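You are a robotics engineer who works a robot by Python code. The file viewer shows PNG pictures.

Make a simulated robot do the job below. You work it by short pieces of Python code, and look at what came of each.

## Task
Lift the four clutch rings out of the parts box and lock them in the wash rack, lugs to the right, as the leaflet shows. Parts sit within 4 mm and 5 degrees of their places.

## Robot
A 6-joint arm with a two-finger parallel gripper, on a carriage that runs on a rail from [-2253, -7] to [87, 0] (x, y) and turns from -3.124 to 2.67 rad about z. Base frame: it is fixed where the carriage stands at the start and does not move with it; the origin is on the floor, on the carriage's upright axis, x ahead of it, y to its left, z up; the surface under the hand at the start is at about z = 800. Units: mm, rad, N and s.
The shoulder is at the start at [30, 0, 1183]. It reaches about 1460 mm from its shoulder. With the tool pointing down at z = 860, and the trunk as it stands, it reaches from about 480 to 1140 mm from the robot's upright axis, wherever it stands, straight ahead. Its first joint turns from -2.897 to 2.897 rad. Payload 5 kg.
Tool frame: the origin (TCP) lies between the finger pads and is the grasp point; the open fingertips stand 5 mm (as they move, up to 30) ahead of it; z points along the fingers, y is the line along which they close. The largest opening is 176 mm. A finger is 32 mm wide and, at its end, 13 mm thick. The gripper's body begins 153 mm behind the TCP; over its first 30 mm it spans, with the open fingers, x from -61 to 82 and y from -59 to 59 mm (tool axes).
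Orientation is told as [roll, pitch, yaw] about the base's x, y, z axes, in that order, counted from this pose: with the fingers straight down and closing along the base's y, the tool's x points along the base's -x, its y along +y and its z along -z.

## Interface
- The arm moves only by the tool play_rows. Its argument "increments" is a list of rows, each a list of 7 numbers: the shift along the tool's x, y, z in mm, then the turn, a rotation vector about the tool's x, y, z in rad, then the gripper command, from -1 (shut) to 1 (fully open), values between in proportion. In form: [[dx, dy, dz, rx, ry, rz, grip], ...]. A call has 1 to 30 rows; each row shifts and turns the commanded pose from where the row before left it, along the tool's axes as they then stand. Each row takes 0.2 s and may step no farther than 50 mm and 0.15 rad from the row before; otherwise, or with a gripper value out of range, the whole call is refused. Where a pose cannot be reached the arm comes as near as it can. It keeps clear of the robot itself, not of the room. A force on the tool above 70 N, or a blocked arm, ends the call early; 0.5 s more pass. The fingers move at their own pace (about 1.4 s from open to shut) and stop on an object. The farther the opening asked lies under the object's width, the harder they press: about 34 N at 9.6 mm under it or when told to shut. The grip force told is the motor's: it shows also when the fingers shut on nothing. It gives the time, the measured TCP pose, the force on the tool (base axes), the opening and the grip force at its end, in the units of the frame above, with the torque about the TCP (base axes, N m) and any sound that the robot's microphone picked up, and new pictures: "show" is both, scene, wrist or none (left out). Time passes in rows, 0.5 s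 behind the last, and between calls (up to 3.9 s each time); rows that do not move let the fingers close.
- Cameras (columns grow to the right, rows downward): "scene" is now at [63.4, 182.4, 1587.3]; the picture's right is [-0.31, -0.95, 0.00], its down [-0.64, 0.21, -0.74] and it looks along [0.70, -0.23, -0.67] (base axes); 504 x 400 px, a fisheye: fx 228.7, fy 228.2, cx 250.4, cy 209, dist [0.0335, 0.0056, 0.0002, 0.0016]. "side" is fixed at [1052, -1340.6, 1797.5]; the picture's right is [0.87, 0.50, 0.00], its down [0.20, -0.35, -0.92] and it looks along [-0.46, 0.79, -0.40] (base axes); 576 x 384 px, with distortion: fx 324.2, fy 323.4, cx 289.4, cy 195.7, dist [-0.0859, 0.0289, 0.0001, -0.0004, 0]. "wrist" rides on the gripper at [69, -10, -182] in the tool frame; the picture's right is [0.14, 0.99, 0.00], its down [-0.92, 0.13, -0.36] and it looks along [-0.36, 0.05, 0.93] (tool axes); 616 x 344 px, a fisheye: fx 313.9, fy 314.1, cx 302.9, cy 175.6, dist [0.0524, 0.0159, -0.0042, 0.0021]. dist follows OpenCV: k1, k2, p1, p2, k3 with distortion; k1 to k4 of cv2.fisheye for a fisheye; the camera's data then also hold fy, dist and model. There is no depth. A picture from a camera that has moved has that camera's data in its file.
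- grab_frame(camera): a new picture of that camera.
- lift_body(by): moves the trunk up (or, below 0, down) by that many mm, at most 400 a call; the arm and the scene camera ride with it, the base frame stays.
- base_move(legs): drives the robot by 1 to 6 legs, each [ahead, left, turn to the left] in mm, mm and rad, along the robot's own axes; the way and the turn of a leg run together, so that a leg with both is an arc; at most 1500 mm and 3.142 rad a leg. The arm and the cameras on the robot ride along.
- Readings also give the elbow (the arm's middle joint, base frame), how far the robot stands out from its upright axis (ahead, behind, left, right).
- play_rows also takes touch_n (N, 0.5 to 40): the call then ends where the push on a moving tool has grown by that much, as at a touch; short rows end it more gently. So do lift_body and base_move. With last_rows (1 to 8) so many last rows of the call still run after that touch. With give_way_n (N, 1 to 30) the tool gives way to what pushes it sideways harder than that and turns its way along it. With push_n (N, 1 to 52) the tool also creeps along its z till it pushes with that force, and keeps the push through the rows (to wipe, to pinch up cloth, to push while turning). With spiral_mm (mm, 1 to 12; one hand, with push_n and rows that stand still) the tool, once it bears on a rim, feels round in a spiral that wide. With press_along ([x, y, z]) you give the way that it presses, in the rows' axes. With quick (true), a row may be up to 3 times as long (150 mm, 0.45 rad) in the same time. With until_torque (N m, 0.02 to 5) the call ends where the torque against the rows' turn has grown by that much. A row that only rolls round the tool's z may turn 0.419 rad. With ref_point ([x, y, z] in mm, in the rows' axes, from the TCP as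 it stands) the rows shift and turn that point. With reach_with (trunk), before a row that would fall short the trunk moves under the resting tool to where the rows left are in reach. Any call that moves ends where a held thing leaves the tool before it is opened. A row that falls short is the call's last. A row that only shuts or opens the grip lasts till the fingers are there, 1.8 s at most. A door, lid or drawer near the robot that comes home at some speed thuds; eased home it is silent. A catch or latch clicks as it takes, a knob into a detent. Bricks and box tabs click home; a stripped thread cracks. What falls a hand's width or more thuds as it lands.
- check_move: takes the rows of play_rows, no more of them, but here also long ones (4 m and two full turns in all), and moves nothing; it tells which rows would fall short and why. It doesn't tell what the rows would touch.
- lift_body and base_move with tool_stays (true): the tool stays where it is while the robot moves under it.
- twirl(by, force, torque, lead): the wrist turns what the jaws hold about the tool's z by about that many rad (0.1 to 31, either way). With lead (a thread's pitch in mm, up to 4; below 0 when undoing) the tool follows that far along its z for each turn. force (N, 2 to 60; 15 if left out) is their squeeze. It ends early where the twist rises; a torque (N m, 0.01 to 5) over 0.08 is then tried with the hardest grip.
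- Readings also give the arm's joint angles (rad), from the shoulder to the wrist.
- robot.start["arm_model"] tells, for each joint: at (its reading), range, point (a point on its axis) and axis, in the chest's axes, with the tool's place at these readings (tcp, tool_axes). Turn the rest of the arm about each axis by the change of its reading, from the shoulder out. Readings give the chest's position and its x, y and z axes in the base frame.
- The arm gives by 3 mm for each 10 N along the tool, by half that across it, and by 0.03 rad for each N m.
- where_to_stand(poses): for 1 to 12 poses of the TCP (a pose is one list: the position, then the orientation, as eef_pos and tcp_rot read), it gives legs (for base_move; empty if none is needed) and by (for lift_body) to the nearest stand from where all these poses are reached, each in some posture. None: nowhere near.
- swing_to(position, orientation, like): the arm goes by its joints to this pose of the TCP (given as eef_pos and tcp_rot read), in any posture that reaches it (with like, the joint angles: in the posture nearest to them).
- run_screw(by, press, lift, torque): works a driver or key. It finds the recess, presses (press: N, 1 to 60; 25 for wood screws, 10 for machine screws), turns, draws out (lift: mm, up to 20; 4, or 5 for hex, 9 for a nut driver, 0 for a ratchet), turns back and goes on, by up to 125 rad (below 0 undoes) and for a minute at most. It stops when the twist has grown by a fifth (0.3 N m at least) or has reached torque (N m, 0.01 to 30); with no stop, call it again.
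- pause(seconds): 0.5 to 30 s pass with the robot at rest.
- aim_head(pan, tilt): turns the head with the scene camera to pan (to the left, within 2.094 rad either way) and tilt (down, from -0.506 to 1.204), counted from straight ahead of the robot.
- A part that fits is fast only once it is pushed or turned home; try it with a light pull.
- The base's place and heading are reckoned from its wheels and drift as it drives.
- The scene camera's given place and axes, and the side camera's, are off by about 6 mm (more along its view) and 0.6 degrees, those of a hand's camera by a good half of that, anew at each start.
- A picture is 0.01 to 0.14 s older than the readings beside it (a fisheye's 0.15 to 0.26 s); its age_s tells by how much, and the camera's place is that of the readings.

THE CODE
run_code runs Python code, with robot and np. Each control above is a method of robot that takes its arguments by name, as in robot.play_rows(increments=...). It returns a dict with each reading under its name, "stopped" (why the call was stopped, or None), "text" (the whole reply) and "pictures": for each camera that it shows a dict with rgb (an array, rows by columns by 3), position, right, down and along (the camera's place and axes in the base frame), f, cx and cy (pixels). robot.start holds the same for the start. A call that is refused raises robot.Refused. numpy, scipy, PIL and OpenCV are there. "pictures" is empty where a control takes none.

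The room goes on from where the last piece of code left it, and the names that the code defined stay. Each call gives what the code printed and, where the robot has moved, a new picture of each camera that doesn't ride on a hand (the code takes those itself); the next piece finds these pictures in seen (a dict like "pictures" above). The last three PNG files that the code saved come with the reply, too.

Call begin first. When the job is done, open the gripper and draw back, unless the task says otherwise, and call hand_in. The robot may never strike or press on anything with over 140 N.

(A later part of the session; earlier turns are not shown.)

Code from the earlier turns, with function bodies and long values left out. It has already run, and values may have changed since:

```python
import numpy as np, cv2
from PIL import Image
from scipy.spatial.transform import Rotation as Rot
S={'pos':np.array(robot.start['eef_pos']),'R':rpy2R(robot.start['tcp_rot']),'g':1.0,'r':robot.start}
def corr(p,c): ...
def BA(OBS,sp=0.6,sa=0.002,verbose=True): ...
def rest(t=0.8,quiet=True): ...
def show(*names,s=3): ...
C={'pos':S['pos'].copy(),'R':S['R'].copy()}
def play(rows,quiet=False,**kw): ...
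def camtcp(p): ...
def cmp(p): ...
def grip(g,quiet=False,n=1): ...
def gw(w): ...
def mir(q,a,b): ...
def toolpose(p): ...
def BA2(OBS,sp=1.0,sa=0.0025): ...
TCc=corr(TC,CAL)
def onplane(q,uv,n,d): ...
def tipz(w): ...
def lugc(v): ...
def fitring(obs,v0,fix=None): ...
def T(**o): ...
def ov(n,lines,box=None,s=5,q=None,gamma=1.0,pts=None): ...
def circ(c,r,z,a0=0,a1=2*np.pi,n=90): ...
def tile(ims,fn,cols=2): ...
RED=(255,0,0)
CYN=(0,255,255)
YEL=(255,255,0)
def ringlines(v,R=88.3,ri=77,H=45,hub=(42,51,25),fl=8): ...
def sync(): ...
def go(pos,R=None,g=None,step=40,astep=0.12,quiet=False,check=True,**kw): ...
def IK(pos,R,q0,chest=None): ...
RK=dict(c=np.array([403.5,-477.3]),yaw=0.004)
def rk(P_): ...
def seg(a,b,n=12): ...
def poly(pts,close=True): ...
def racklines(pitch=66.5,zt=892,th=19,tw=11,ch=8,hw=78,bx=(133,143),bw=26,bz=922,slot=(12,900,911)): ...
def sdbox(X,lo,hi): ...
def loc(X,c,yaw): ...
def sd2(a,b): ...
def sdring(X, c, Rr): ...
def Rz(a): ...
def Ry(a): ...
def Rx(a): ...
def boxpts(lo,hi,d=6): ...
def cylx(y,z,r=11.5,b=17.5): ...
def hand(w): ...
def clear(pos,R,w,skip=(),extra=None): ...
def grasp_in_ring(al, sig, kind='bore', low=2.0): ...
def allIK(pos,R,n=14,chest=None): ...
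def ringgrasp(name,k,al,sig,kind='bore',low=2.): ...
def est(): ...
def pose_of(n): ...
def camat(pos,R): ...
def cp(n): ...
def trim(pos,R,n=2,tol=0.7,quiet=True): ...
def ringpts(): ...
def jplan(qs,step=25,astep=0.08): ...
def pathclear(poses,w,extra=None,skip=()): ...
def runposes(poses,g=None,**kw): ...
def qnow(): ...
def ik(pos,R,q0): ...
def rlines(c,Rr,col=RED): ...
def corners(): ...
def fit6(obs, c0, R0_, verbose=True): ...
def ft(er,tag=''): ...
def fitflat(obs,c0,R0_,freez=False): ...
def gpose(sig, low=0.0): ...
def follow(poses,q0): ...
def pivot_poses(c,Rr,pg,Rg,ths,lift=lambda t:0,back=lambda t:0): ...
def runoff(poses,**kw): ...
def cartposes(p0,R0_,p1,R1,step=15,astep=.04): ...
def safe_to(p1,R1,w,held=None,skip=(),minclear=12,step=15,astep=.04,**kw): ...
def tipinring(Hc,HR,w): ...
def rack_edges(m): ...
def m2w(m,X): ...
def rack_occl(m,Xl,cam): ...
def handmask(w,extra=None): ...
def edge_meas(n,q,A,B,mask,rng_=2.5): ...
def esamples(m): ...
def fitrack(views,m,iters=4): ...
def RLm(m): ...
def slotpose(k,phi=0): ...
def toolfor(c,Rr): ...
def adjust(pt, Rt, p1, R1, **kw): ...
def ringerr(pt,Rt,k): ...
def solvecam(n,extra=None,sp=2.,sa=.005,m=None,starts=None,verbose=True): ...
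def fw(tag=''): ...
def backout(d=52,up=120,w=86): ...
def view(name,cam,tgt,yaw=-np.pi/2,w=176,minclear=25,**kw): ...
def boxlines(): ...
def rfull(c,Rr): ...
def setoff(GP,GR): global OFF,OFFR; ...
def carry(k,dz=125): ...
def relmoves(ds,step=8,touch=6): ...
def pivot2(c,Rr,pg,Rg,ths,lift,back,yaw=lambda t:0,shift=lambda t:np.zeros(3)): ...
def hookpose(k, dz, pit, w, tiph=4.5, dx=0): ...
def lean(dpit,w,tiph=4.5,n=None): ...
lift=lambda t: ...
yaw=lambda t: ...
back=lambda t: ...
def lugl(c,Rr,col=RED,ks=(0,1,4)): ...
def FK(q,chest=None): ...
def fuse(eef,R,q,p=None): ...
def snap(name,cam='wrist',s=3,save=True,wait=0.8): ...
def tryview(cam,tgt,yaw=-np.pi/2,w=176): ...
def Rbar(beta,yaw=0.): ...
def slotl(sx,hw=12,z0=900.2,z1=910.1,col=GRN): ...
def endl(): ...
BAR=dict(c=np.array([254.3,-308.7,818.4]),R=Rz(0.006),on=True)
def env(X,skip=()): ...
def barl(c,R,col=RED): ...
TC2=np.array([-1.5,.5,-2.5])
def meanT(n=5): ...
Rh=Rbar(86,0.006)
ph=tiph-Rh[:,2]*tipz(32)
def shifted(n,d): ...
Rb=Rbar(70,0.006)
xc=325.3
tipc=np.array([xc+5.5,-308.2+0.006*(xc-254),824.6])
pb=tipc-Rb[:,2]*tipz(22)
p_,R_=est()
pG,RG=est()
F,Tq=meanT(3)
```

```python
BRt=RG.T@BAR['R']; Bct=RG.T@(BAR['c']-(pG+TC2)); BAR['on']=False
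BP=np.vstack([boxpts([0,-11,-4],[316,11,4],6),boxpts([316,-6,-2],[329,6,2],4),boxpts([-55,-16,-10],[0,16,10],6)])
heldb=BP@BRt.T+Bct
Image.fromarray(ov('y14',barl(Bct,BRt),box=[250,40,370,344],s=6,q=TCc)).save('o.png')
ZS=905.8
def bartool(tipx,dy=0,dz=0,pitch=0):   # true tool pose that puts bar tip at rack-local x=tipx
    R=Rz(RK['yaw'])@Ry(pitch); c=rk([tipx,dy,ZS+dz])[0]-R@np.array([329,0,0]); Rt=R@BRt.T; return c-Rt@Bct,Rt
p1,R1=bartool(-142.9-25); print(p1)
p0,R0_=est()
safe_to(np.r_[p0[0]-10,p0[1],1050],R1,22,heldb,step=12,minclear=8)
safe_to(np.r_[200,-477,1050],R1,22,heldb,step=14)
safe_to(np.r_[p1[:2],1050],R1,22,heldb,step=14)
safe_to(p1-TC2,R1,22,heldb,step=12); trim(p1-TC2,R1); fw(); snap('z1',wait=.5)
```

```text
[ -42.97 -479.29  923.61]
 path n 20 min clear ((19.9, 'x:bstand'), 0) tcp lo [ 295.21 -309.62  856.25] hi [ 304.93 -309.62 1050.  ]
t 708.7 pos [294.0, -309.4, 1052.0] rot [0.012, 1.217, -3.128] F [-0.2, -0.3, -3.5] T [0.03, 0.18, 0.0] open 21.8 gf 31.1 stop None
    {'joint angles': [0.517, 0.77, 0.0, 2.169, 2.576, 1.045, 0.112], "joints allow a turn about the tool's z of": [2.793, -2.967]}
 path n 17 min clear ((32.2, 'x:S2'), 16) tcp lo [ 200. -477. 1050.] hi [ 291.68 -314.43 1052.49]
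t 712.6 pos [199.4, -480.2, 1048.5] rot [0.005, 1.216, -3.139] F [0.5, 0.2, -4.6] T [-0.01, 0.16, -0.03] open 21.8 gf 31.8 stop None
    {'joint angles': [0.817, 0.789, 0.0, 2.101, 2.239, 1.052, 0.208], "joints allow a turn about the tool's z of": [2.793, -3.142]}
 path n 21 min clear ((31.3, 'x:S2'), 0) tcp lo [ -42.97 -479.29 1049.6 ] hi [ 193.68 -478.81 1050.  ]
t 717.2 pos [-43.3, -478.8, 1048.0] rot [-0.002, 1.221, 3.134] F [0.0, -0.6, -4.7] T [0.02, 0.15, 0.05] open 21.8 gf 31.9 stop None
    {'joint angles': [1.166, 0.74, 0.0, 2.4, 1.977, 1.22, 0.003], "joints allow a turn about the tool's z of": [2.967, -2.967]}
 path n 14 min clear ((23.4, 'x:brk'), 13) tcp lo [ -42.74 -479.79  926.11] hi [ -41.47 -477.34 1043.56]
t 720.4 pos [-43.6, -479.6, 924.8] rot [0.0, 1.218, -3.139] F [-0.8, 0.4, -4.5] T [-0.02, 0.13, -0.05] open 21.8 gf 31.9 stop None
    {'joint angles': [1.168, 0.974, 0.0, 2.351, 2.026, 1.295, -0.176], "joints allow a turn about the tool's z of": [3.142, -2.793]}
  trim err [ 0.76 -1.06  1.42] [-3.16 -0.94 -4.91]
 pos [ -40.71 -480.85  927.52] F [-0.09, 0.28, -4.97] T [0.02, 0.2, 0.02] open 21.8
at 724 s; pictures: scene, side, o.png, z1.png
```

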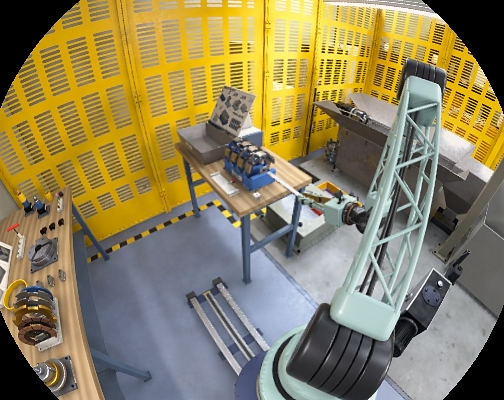

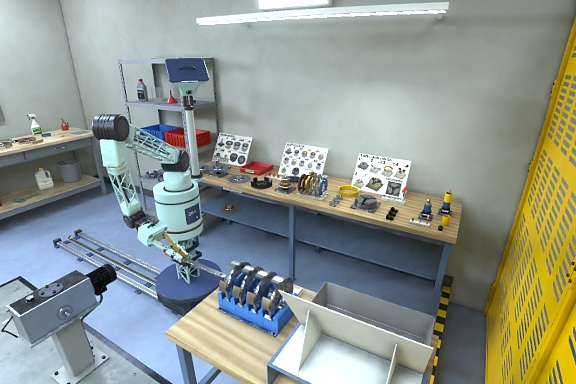

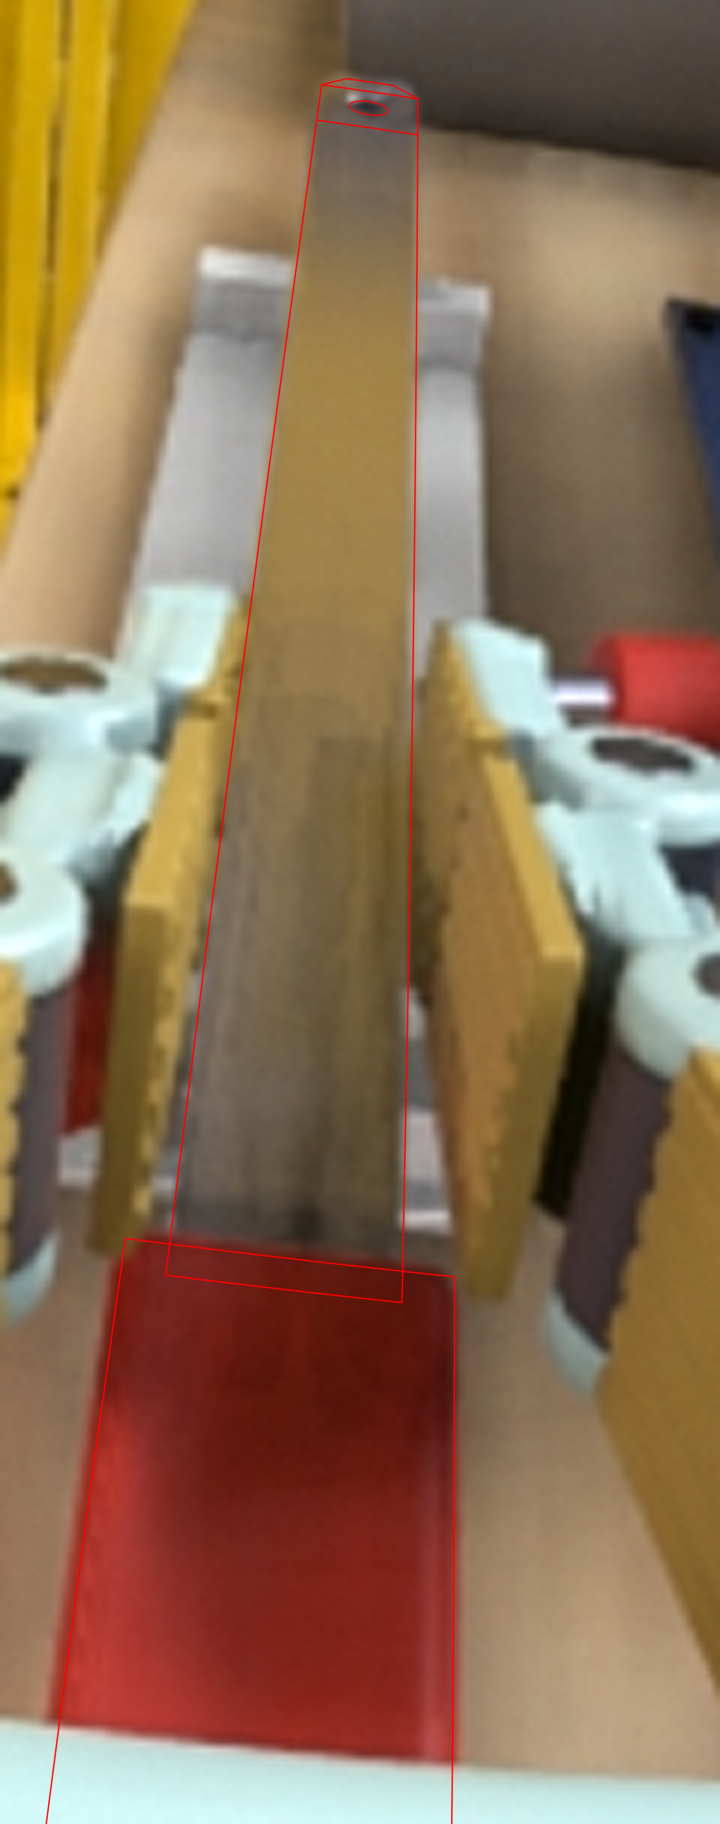

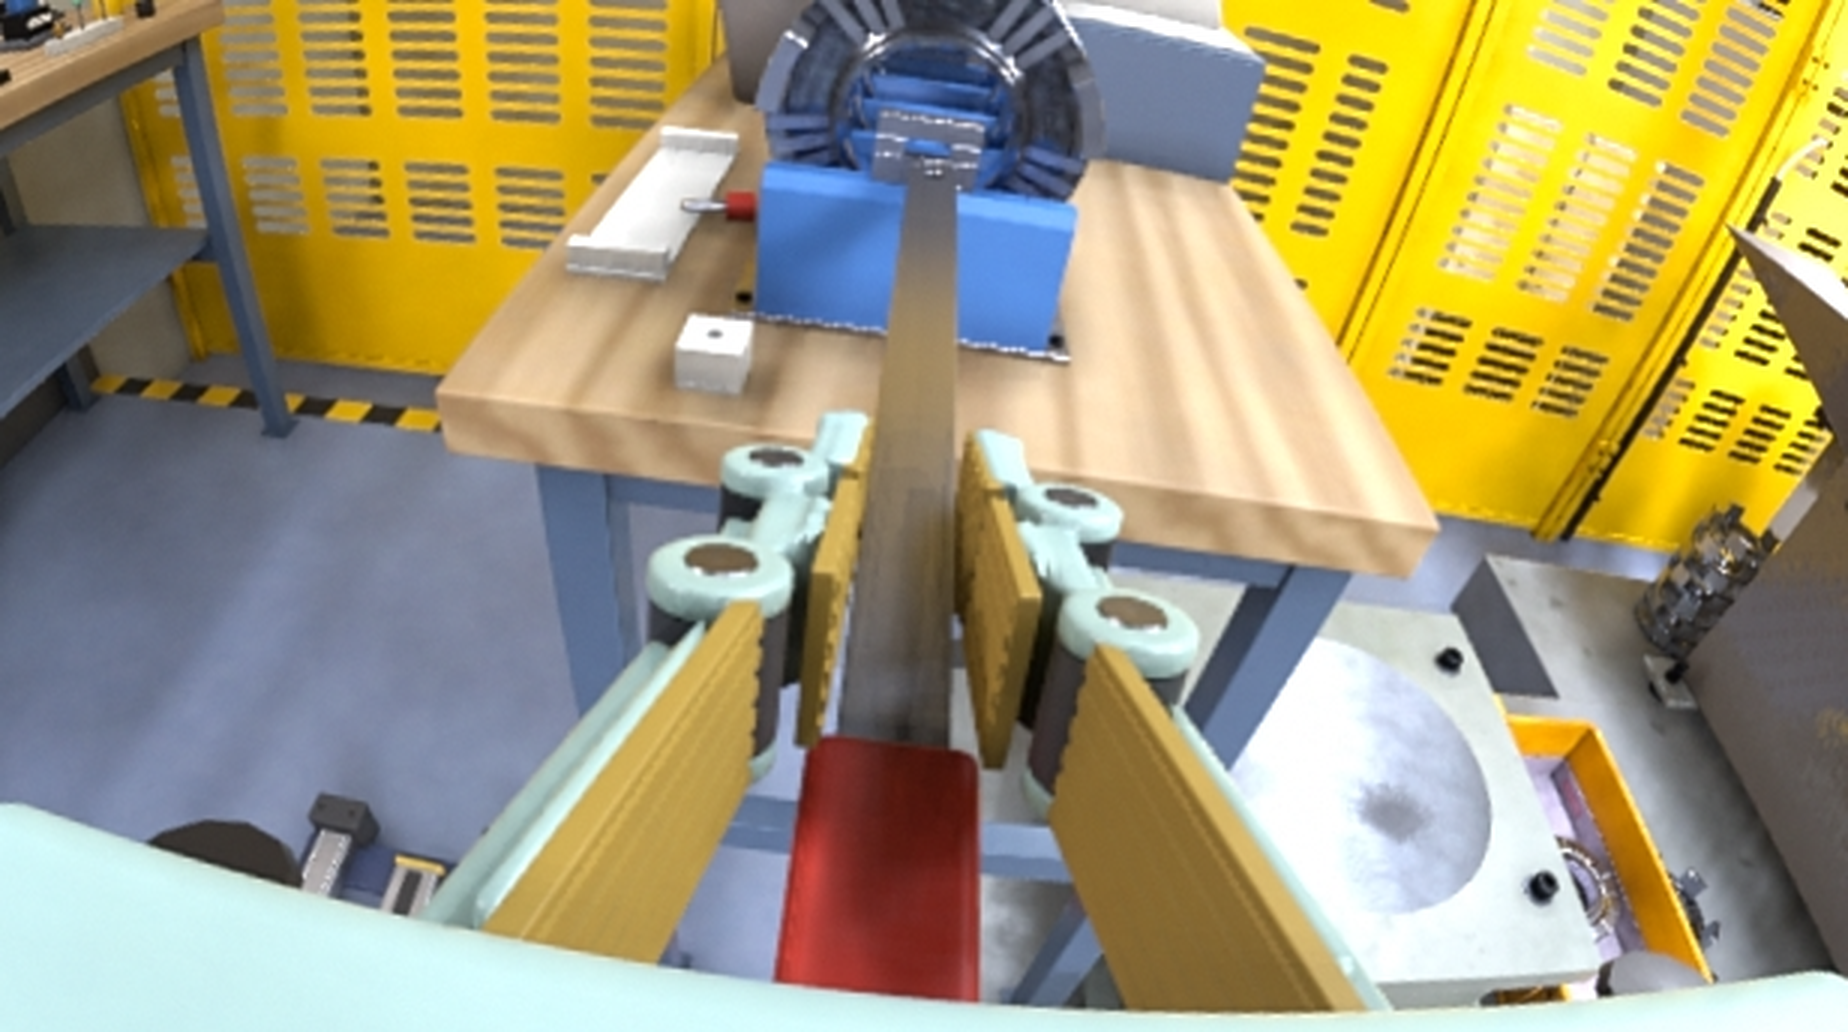

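```python
def endl():
    L=slotl(-142.9,11.5,901.3,910.3)+slotl(132.5,11.5,901.3,910.3)
    for sx in(-142.9,132.5): L+=[(poly(rk([[sx,-25.8,887],[sx,25.8,887],[sx,25.8,921.7],[sx,-25.8,921.7]])),RED)]
    L+=[(poly(rk([[-148,-79.1,805],[-148,79.1,805],[-148,79.1,878],[-148,-79.1,878]])),CYN),(circ([198.7,-388.6],4.3,821),RED)]
    return L
def barview(n,d=TC2,box=[280,25,340,80],s=14):
    q=shifted(n,d); p_,R_=pose_of(n); p_=p_+d; c=p_+R_@Bct; R=R_@BRt
    tip=c+R@np.array([329,0,0]); loc_=loc(np.array([tip,c]),RK['c'],RK['yaw']); print(n,'tip',loc_[0]-[0,0,ZS],'root',loc_[1]-[0,0,ZS],'rot',Rot.from_matrix(Rz(-RK['yaw'])@R).as_rotvec()*1e3)
    tile([ov(n,[l for l in endl() if l[0][:,0].mean()<300]+barl(c,R,YEL),box=box,s=s,q=q),ov(n,[],box=box,s=s)],'o.png')
barview('z1')
Image.fromarray(ov('z1',endl(),box=[210,0,380,140],s=8,q=shifted('z1',TC2))).save('o2.png')
```

```text
z1 tip [-167.3    -3.03    1.71] root [-496.3    -1.35    1.18] rot [-3.51 -1.61 -5.1 ]
at 724 s; pictures: o.png, o2.png
```

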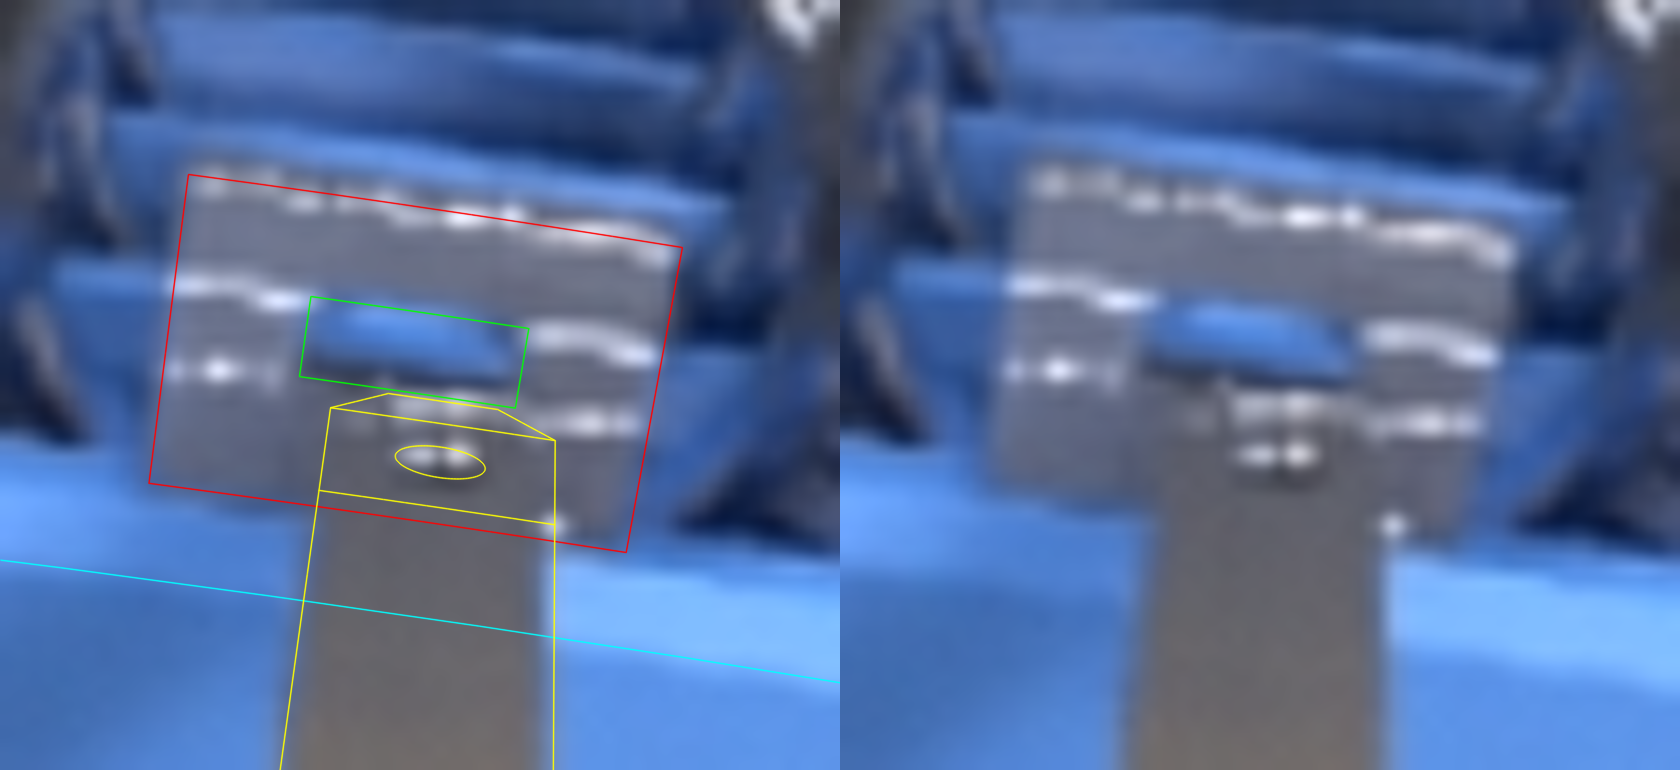

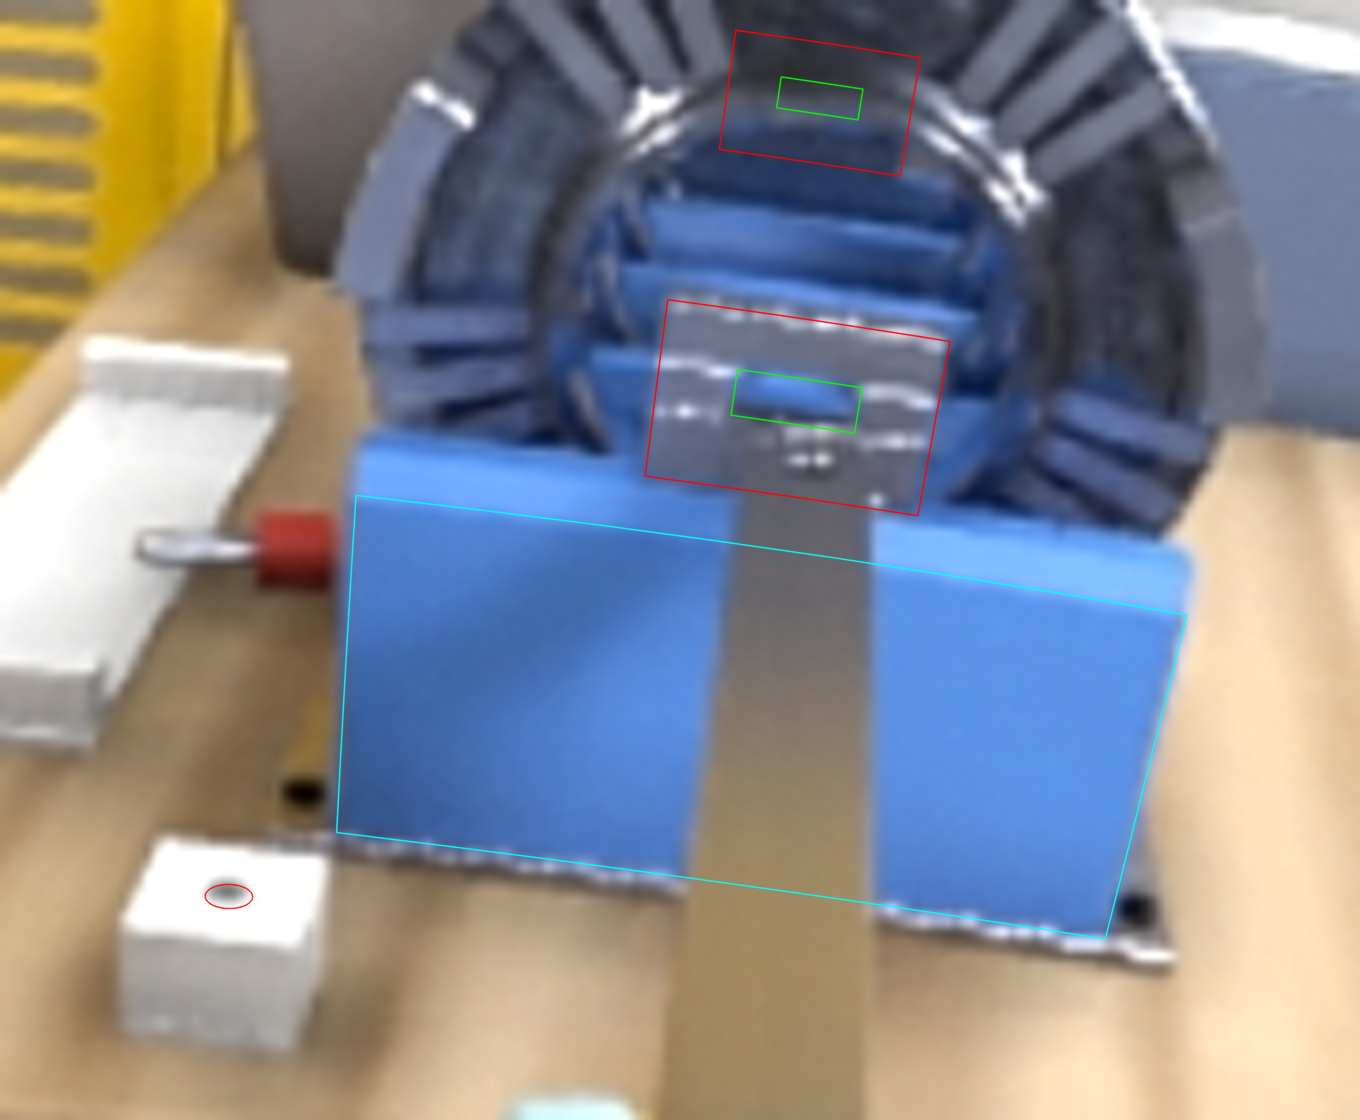

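```python
Bct=Bct+BRt@np.array([0,.1,0]); BRt=BRt@Rz(0.0015)
def barnow(d=TC2):
    p_,R_=est(); return p_+d,R_
adjust(*barnow(),*bartool(-142.9-7),step=4,astep=.02,quiet=True); snap('z2',wait=1.0,save=False); fw(); barview('z2')
```

```text
pos [ -23.1  -479.86  926.26] F [-0.2, 0.07, -4.84] T [0.04, 0.15, -0.04] open 21.8 
z2 tip [-149.54    1.08    0.01] root [-478.53   -0.75   -0.02] rot [ 3.58 -0.09  5.56]
at 726 s; pictures: scene, side, o.png
```

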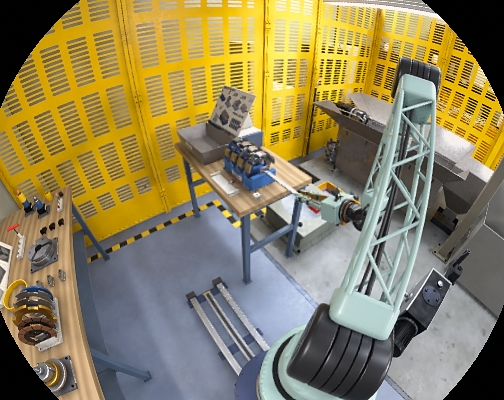

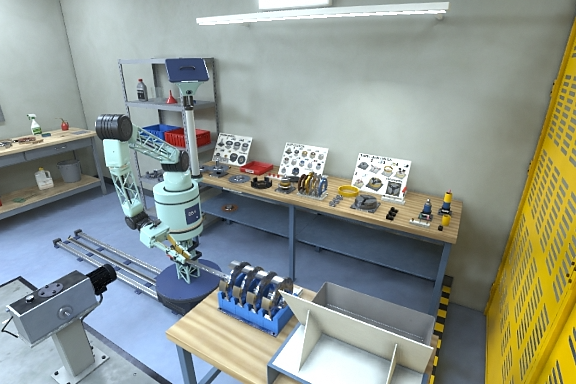

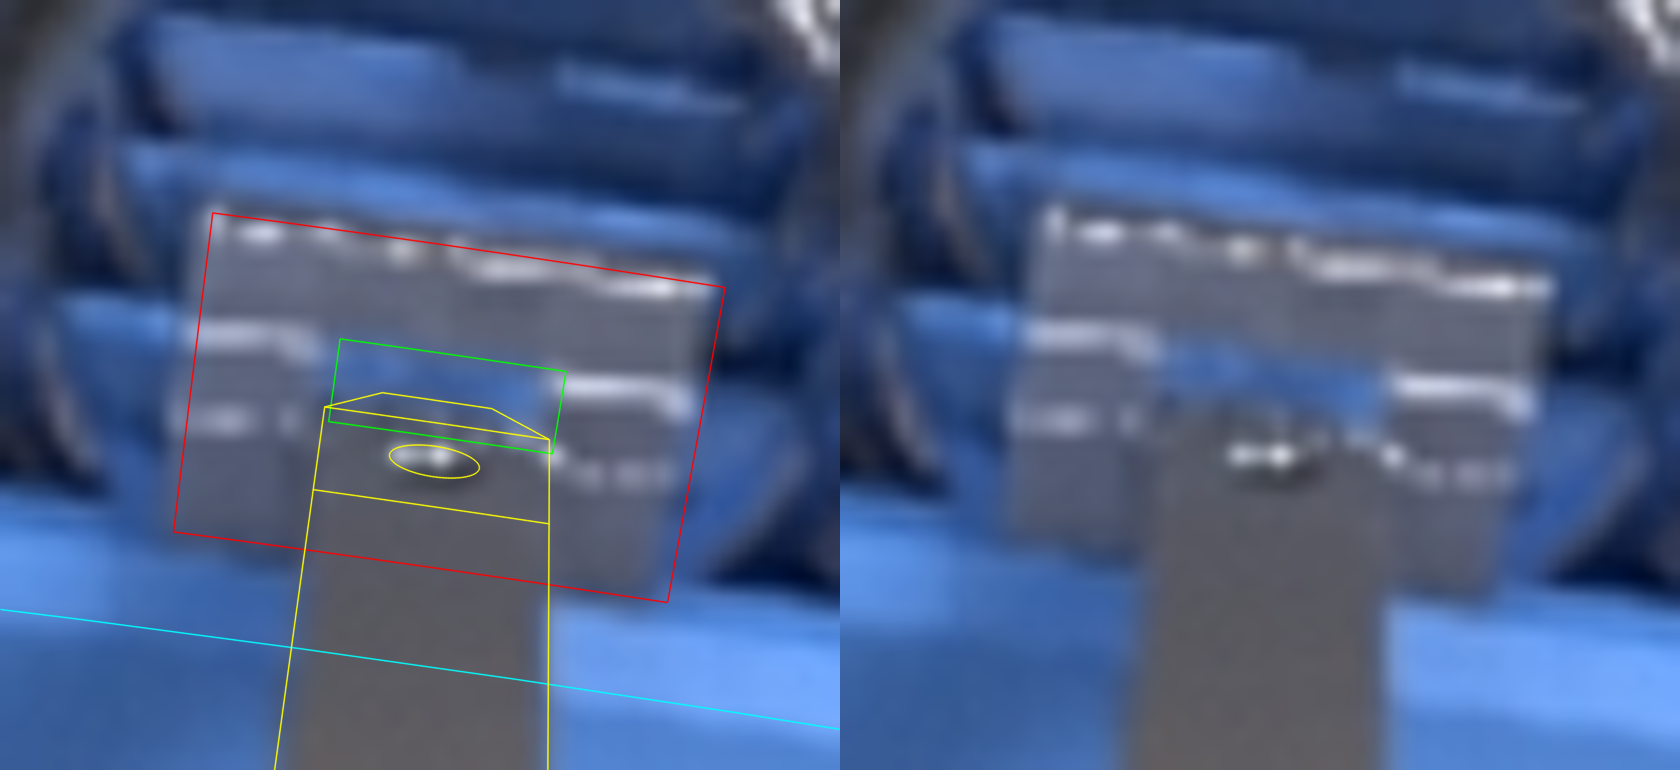

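```python
ex=Rz(RK['yaw'])[:,0]
def barst(tag=''):
    p_,R_=barnow(); c=p_+R_@Bct; R=R_@BRt; l=loc(np.array([c+R@np.array([329,0,0]),c]),RK['c'],RK['yaw'])-[0,0,ZS]
    t=(-138-l[1,0])/329; at=l[1]+(l[0]-l[1])*t
    print(tag,'tip',l[0].round(1),'root',l[1].round(1),'at slot',at[1:].round(1),'F',S['r'].get('mean force',S['r']['wrist_force']),'T',S['r']['ft_torque'],S['r']['stopped'] or '')
for i in range(4):
    r=go(C['pos']+ex*9,step=3,touch_n=5,quiet=True); st=r['stopped']; rest(.5); barst(st or '')
    if st: break
snap('z3',wait=.5,save=False); barview('z3')
```

```text
tip [-140.6    0.5    0.4] root [-469.6   -1.1    0.3] at slot [0.5 0.4] F [-0.19, 0.03, -4.83] T [-0.02, 0.15, 0.0] 
 tip [-132.1    3.    -0.1] root [-461.     0.6   -0.1] at slot [ 3.  -0.1] F [0.1, 0.51, -4.58] T [-0.01, 0.16, -0.01] 
 tip [-122.2    1.    -0.7] root [-451.2   -0.2   -0.6] at slot [ 1.  -0.7] F [-0.23, -0.16, -4.57] T [-0.02, 0.17, -0.03] 
 tip [-115.1    1.    -0.5] root [-444.1   -0.2   -0.3] at slot [ 0.9 -0.5] F [-0.02, -0.51, -4.57] T [-0.01, 0.19, 0.01] 
z3 tip [-115.38    0.36   -0.13] root [-444.38   -0.91   -0.09] rot [2.11 0.14 3.87]
at 733 s; pictures: scene, side, o.png
```

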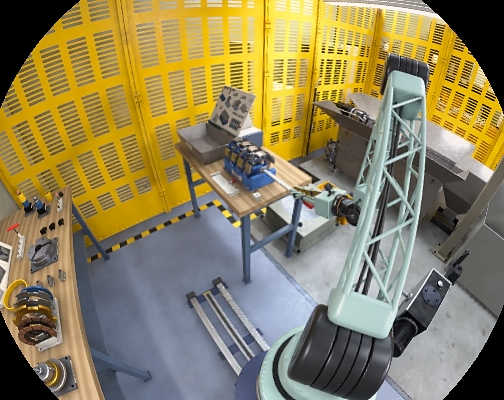

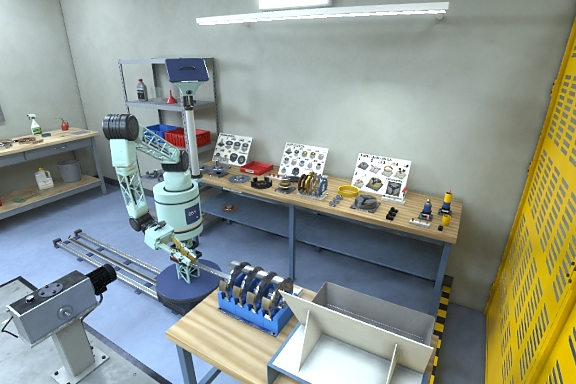

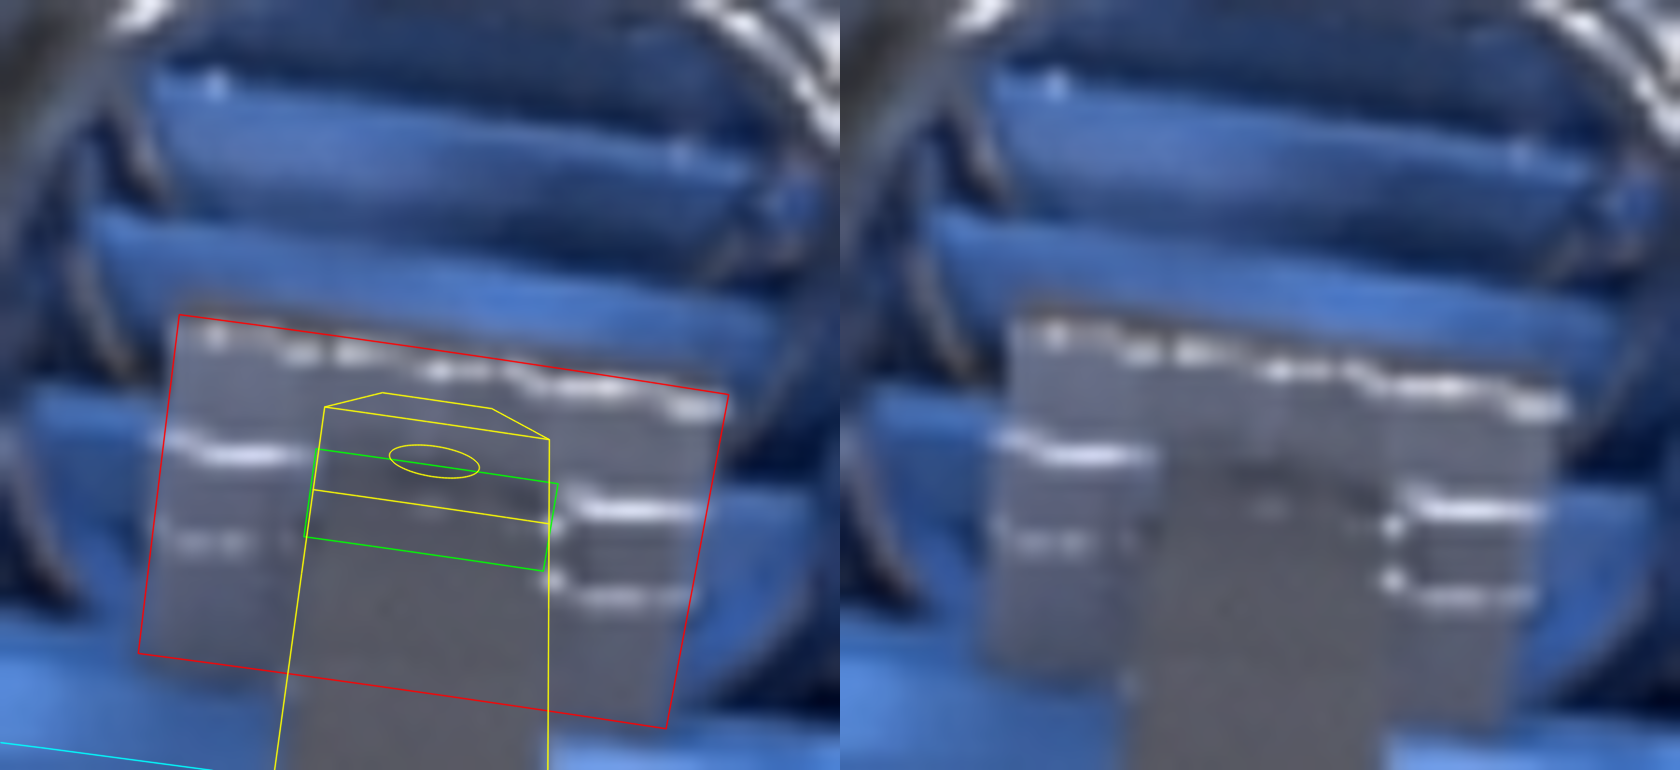

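```python
def rootx():
    p_,R_=barnow(); return loc((p_+R_@Bct)[None],RK['c'],RK['yaw'])[0,0]
for i in range(12):
    d=min(25,-240-rootx())
    if d<2: break
    F=np.array(S['r']['mean force'])+[0,0,4.7]; cor=np.array([0,np.clip(F[1]*.25,-.6,.6)*(abs(F[1])>.7),np.clip(F[2]*.25,-.6,.6)*(abs(F[2])>.7)])
    r=go(C['pos']+ex*d+cor,step=5,touch_n=6,quiet=True); st=r['stopped']; rest(.5); barst(st or '')
    if st: break
snap('z4',wait=.5); barview('z4',box=[240,40,380,230],s=6)
```

```text
tip [-89.    1.8   0.9] root [-418.     0.4    0.3] at slot [1.6 0.8] F [0.13, -0.08, -4.91] T [0.01, 0.2, 0.0] 
 tip [-63.8   0.6   0.4] root [-392.8   -0.4   -0.6] at slot [0.3 0.2] F [-0.07, 0.91, -3.98] T [0.03, 0.1, 0.09] 
 tip [-38.1  -0.4   0.8] root [-367.1    0.     0.2] at slot [-0.3  0.7] F [0.18, 0.18, -4.81] T [0.0, 0.18, 0.02] 
 tip [-14.6  -0.4   0.5] root [-343.6   -0.2    0. ] at slot [-0.3  0.3] F [0.24, 0.27, -4.49] T [0.0, 0.15, -0.02] 
 tip [11.1 -0.2  0.6] root [-317.9   -0.3    0.2] at slot [-0.2  0.4] F [0.11, 0.24, -4.97] T [-0.01, 0.15, 0.02] 
 tip [36.2 -0.4 -0.5] root [-292.8   -1.4   -0.8] at slot [-0.9 -0.7] F [-0.02, 0.5, -4.36] T [-0.02, 0.15, 0.03] 
 tip [61.5 -1.3  0.3] root [-267.5   -1.2   -0.2] at slot [-1.2 -0. ] F [-0.42, 0.23, -4.91] T [0.0, 0.18, -0.01] 
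 tip [85.9  0.2 -0.1] root [-243.1    0.1   -0.5] at slot [ 0.1 -0.4] F [0.41, 0.1, -4.53] T [0.0, 0.18, 0.02] 
 tip [88.3 -0.4 -1. ] root [-240.7   -0.2   -1.2] at slot [-0.3 -1.2] F [0.09, 0.73, -4.35] T [0.02, 0.15, -0.01] 
z4 tip [88.86 -0.81 -0.51] root [-240.14   -0.6    -1.2 ] rot [-0.38 -2.11 -0.62]
at 751 s; pictures: scene, side, z4.png, o.png
```

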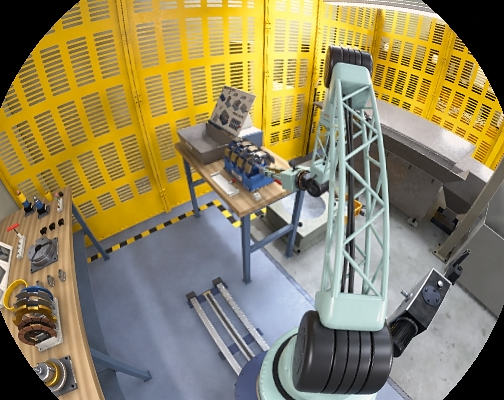

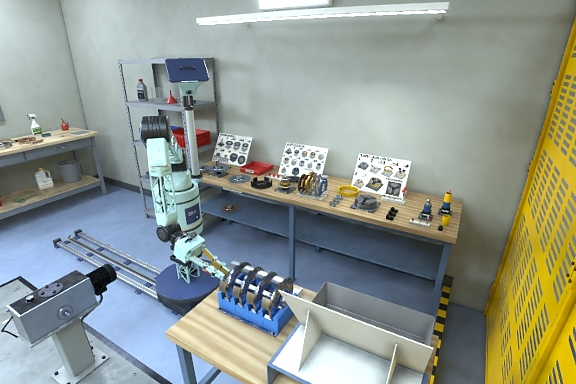

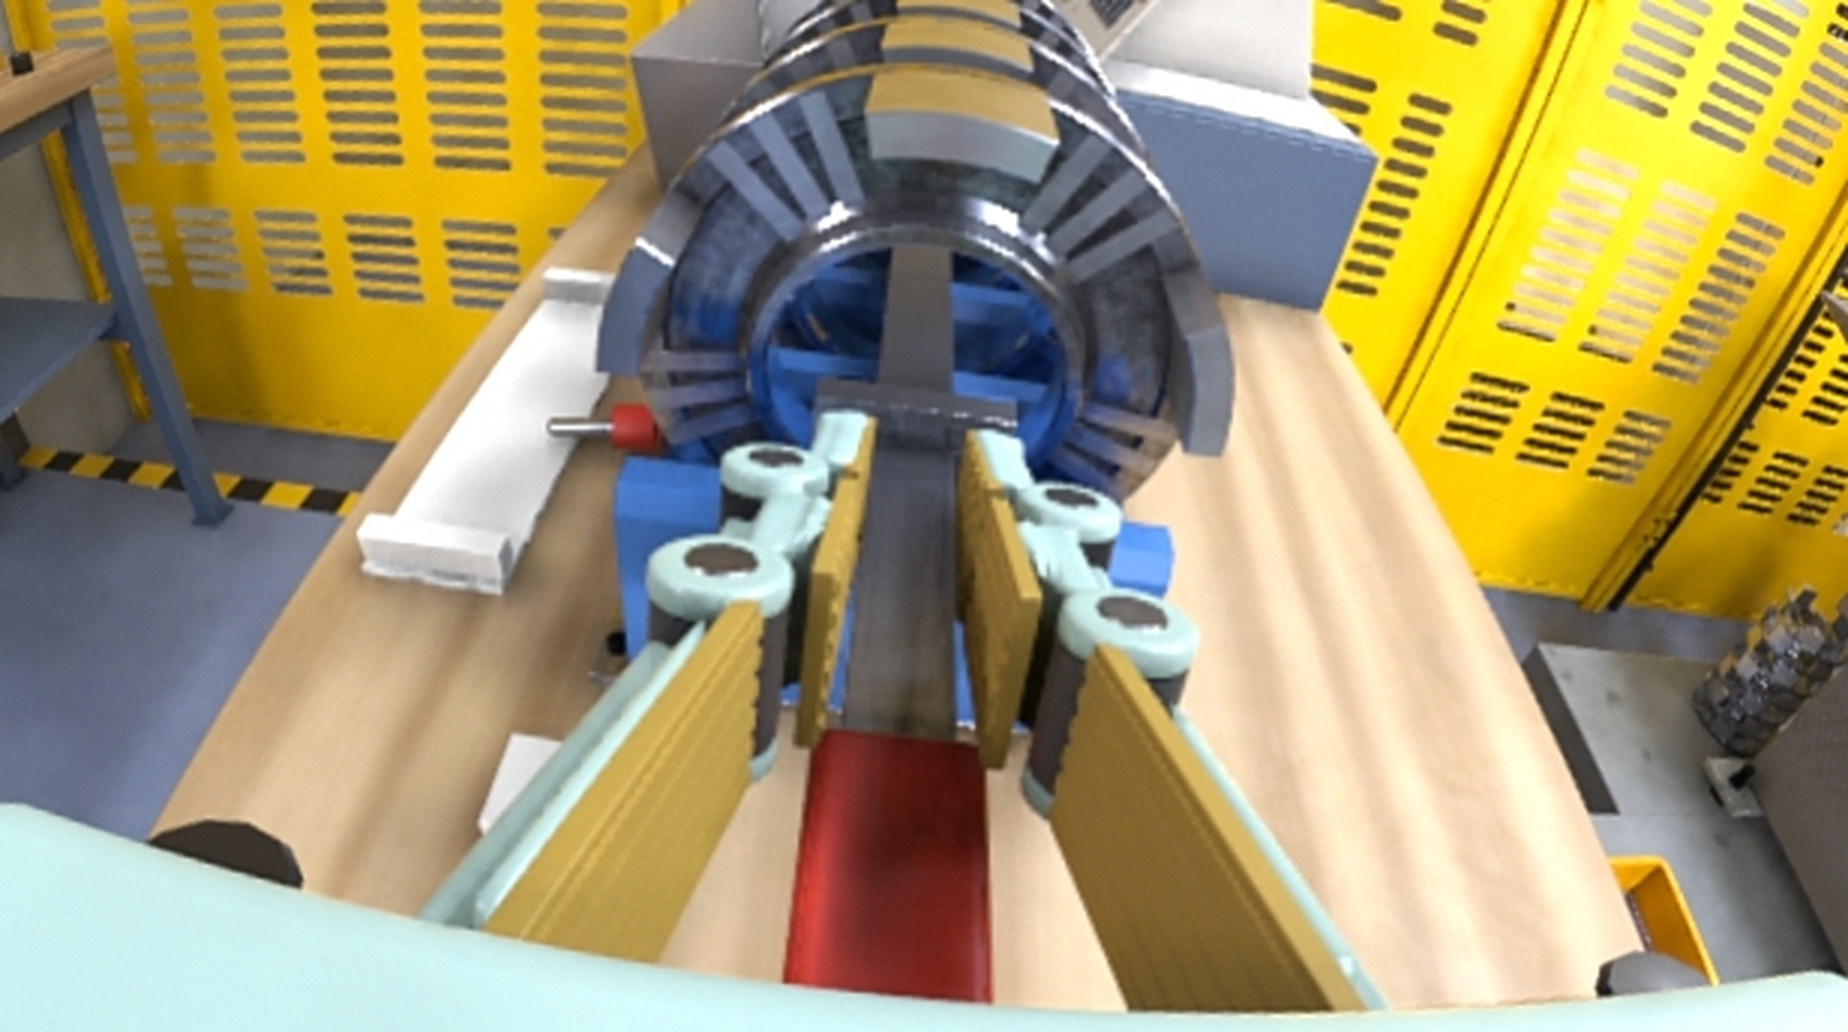

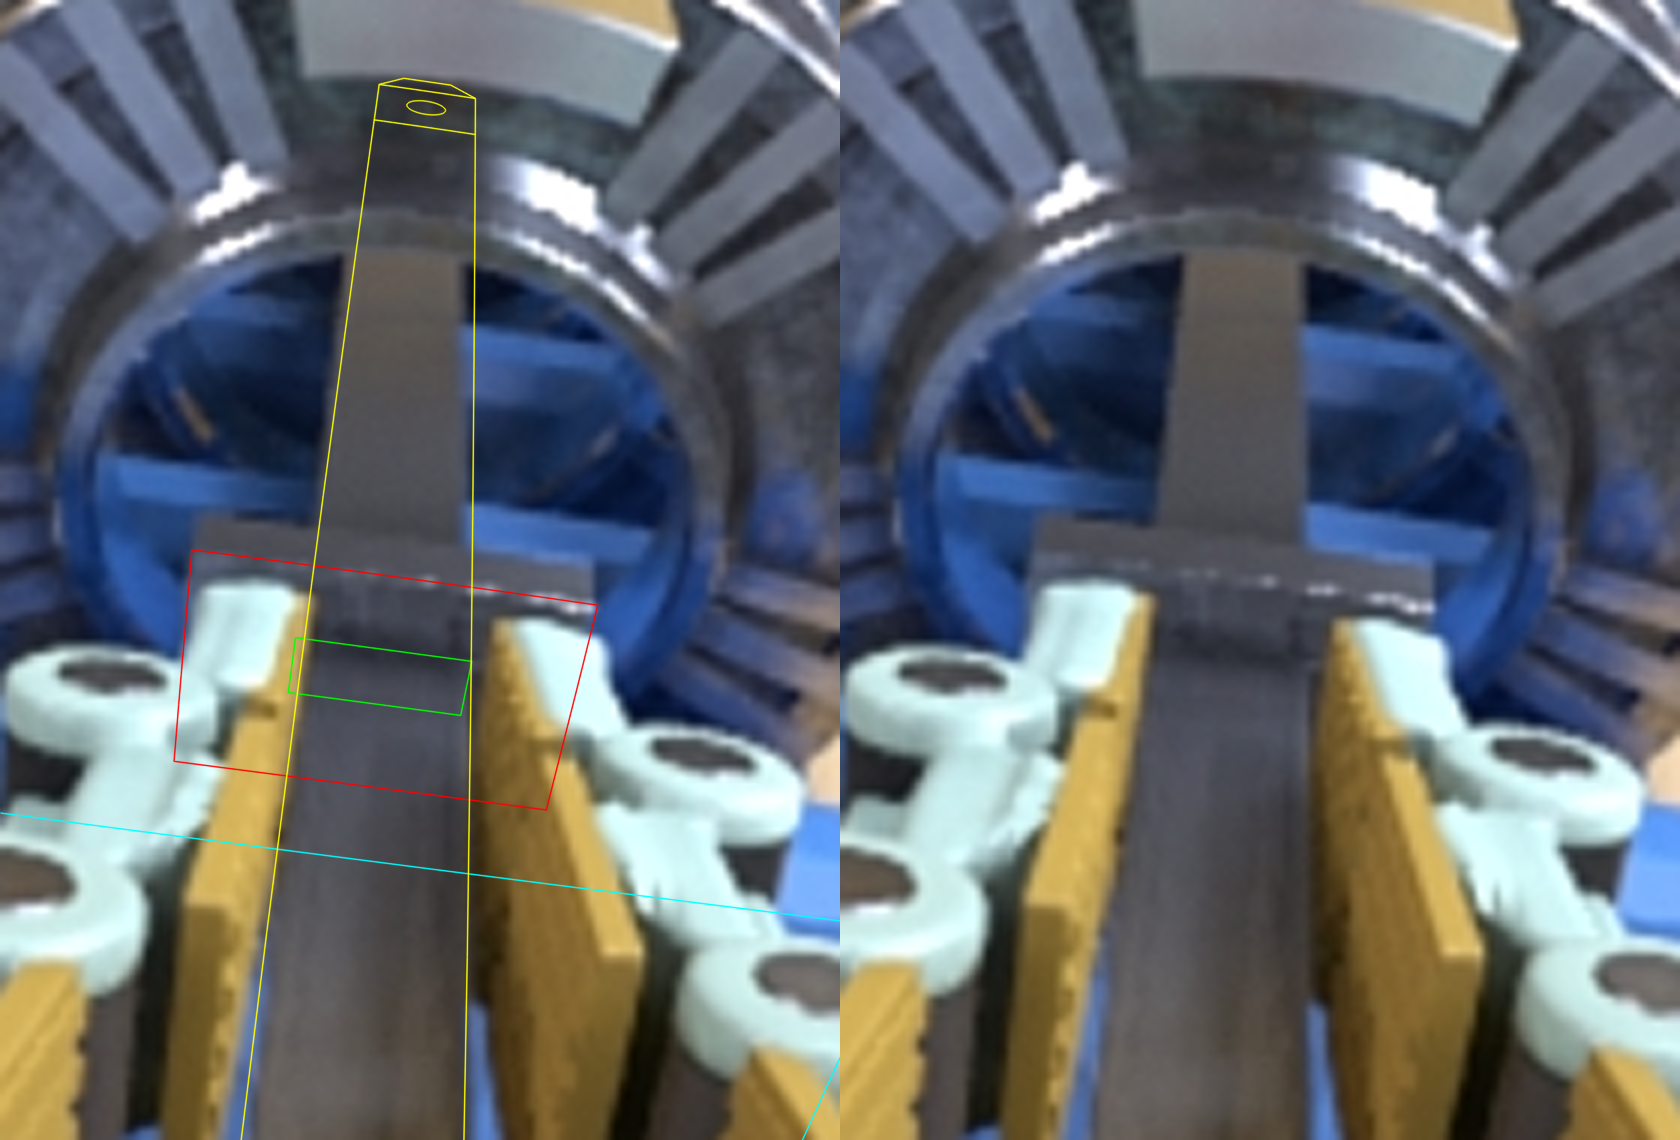

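```python
r=go(C['pos']+ex*(-225.5-rootx()),step=3,touch_n=4,quiet=True); st=r['stopped']; rest(.5); barst(st or '')
for i in range(4):
    if S['r']['mean force'][2]>-1.5: break
    go(C['pos']+[0,0,-.6],quiet=True,check=False); rest(.6); barst()
for w in(17,20.5,24,28,36): play([[0,0,.1,0,0,0,gw(w)],[0,0,-.1,0,0,0,gw(w)]],quiet=True); rest(.5); fw()
snap('z5',wait=1.5); barview('z5',box=[240,40,380,340],s=5)
```

```text
STOPPED stopped in row 3: the force on the tool changed by as much as was asked; the commanded pose now lies on the row's line, as far along as the tool got
stopped in row 3: the force on the tool changed by as much as was asked; the commanded pose now lies on the row's line, as far along as the tool got tip [92.4  2.3 -2.6] root [-236.6   -0.6   -1. ] at slot [ 0.3 -1.5] F [-0.14, 3.71, -5.24] T [0.05, 0.28, 0.19] 
 tip [92.9  1.1 -0.3] root [-236.1    0.    -0.8] at slot [ 0.3 -0.6] F [0.17, 3.25, -4.65] T [0.05, 0.15, 0.15] 
 tip [91.8  1.   0.2] root [-237.1   -0.3   -0.9] at slot [ 0.1 -0.6] F [0.67, 3.24, -3.54] T [-0.01, 0.1, 0.17] 
 tip [91.8  1.   0.2] root [-237.1   -0.3   -1. ] at slot [ 0.1 -0.6] F [0.43, 3.36, -4.03] T [0.0, 0.15, 0.16] 
 tip [92.1  0.5  0.7] root [-236.9    0.3   -1.6] at slot [ 0.3 -0.9] F [-0.45, 1.93, -1.87] T [-0.03, 0.02, 0.08] 
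 pos [ 218.33 -478.95  924.82] F [1.14, 2.48, -0.46] T [-0.02, -0.09, 0.11] open 21.8 
 pos [ 217.95 -479.63  923.78] F [0.03, 2.56, -3.13] T [-0.01, 0.06, 0.09] open 21.8 
 pos [ 219.54 -479.28  923.78] F [-0.62, -0.29, 0.03] T [-0.01, 0.01, -0.01] open 24.0 
 pos [ 220.02 -479.92  923.53] F [-0.12, 0.13, 0.24] T [-0.02, -0.02, 0.02] open 28.0 
 pos [ 218.24 -478.93  924.78] F [-0.16, 0.01, 0.03] T [0.0, 0.02, 0.02] open 36.3 
z5 tip [91.6   0.12 -1.59] root [-237.4    -0.67   -1.75] rot [ 2.45 -0.48  2.38]
at 764 s; pictures: scene, side, z5.png, o.png
```

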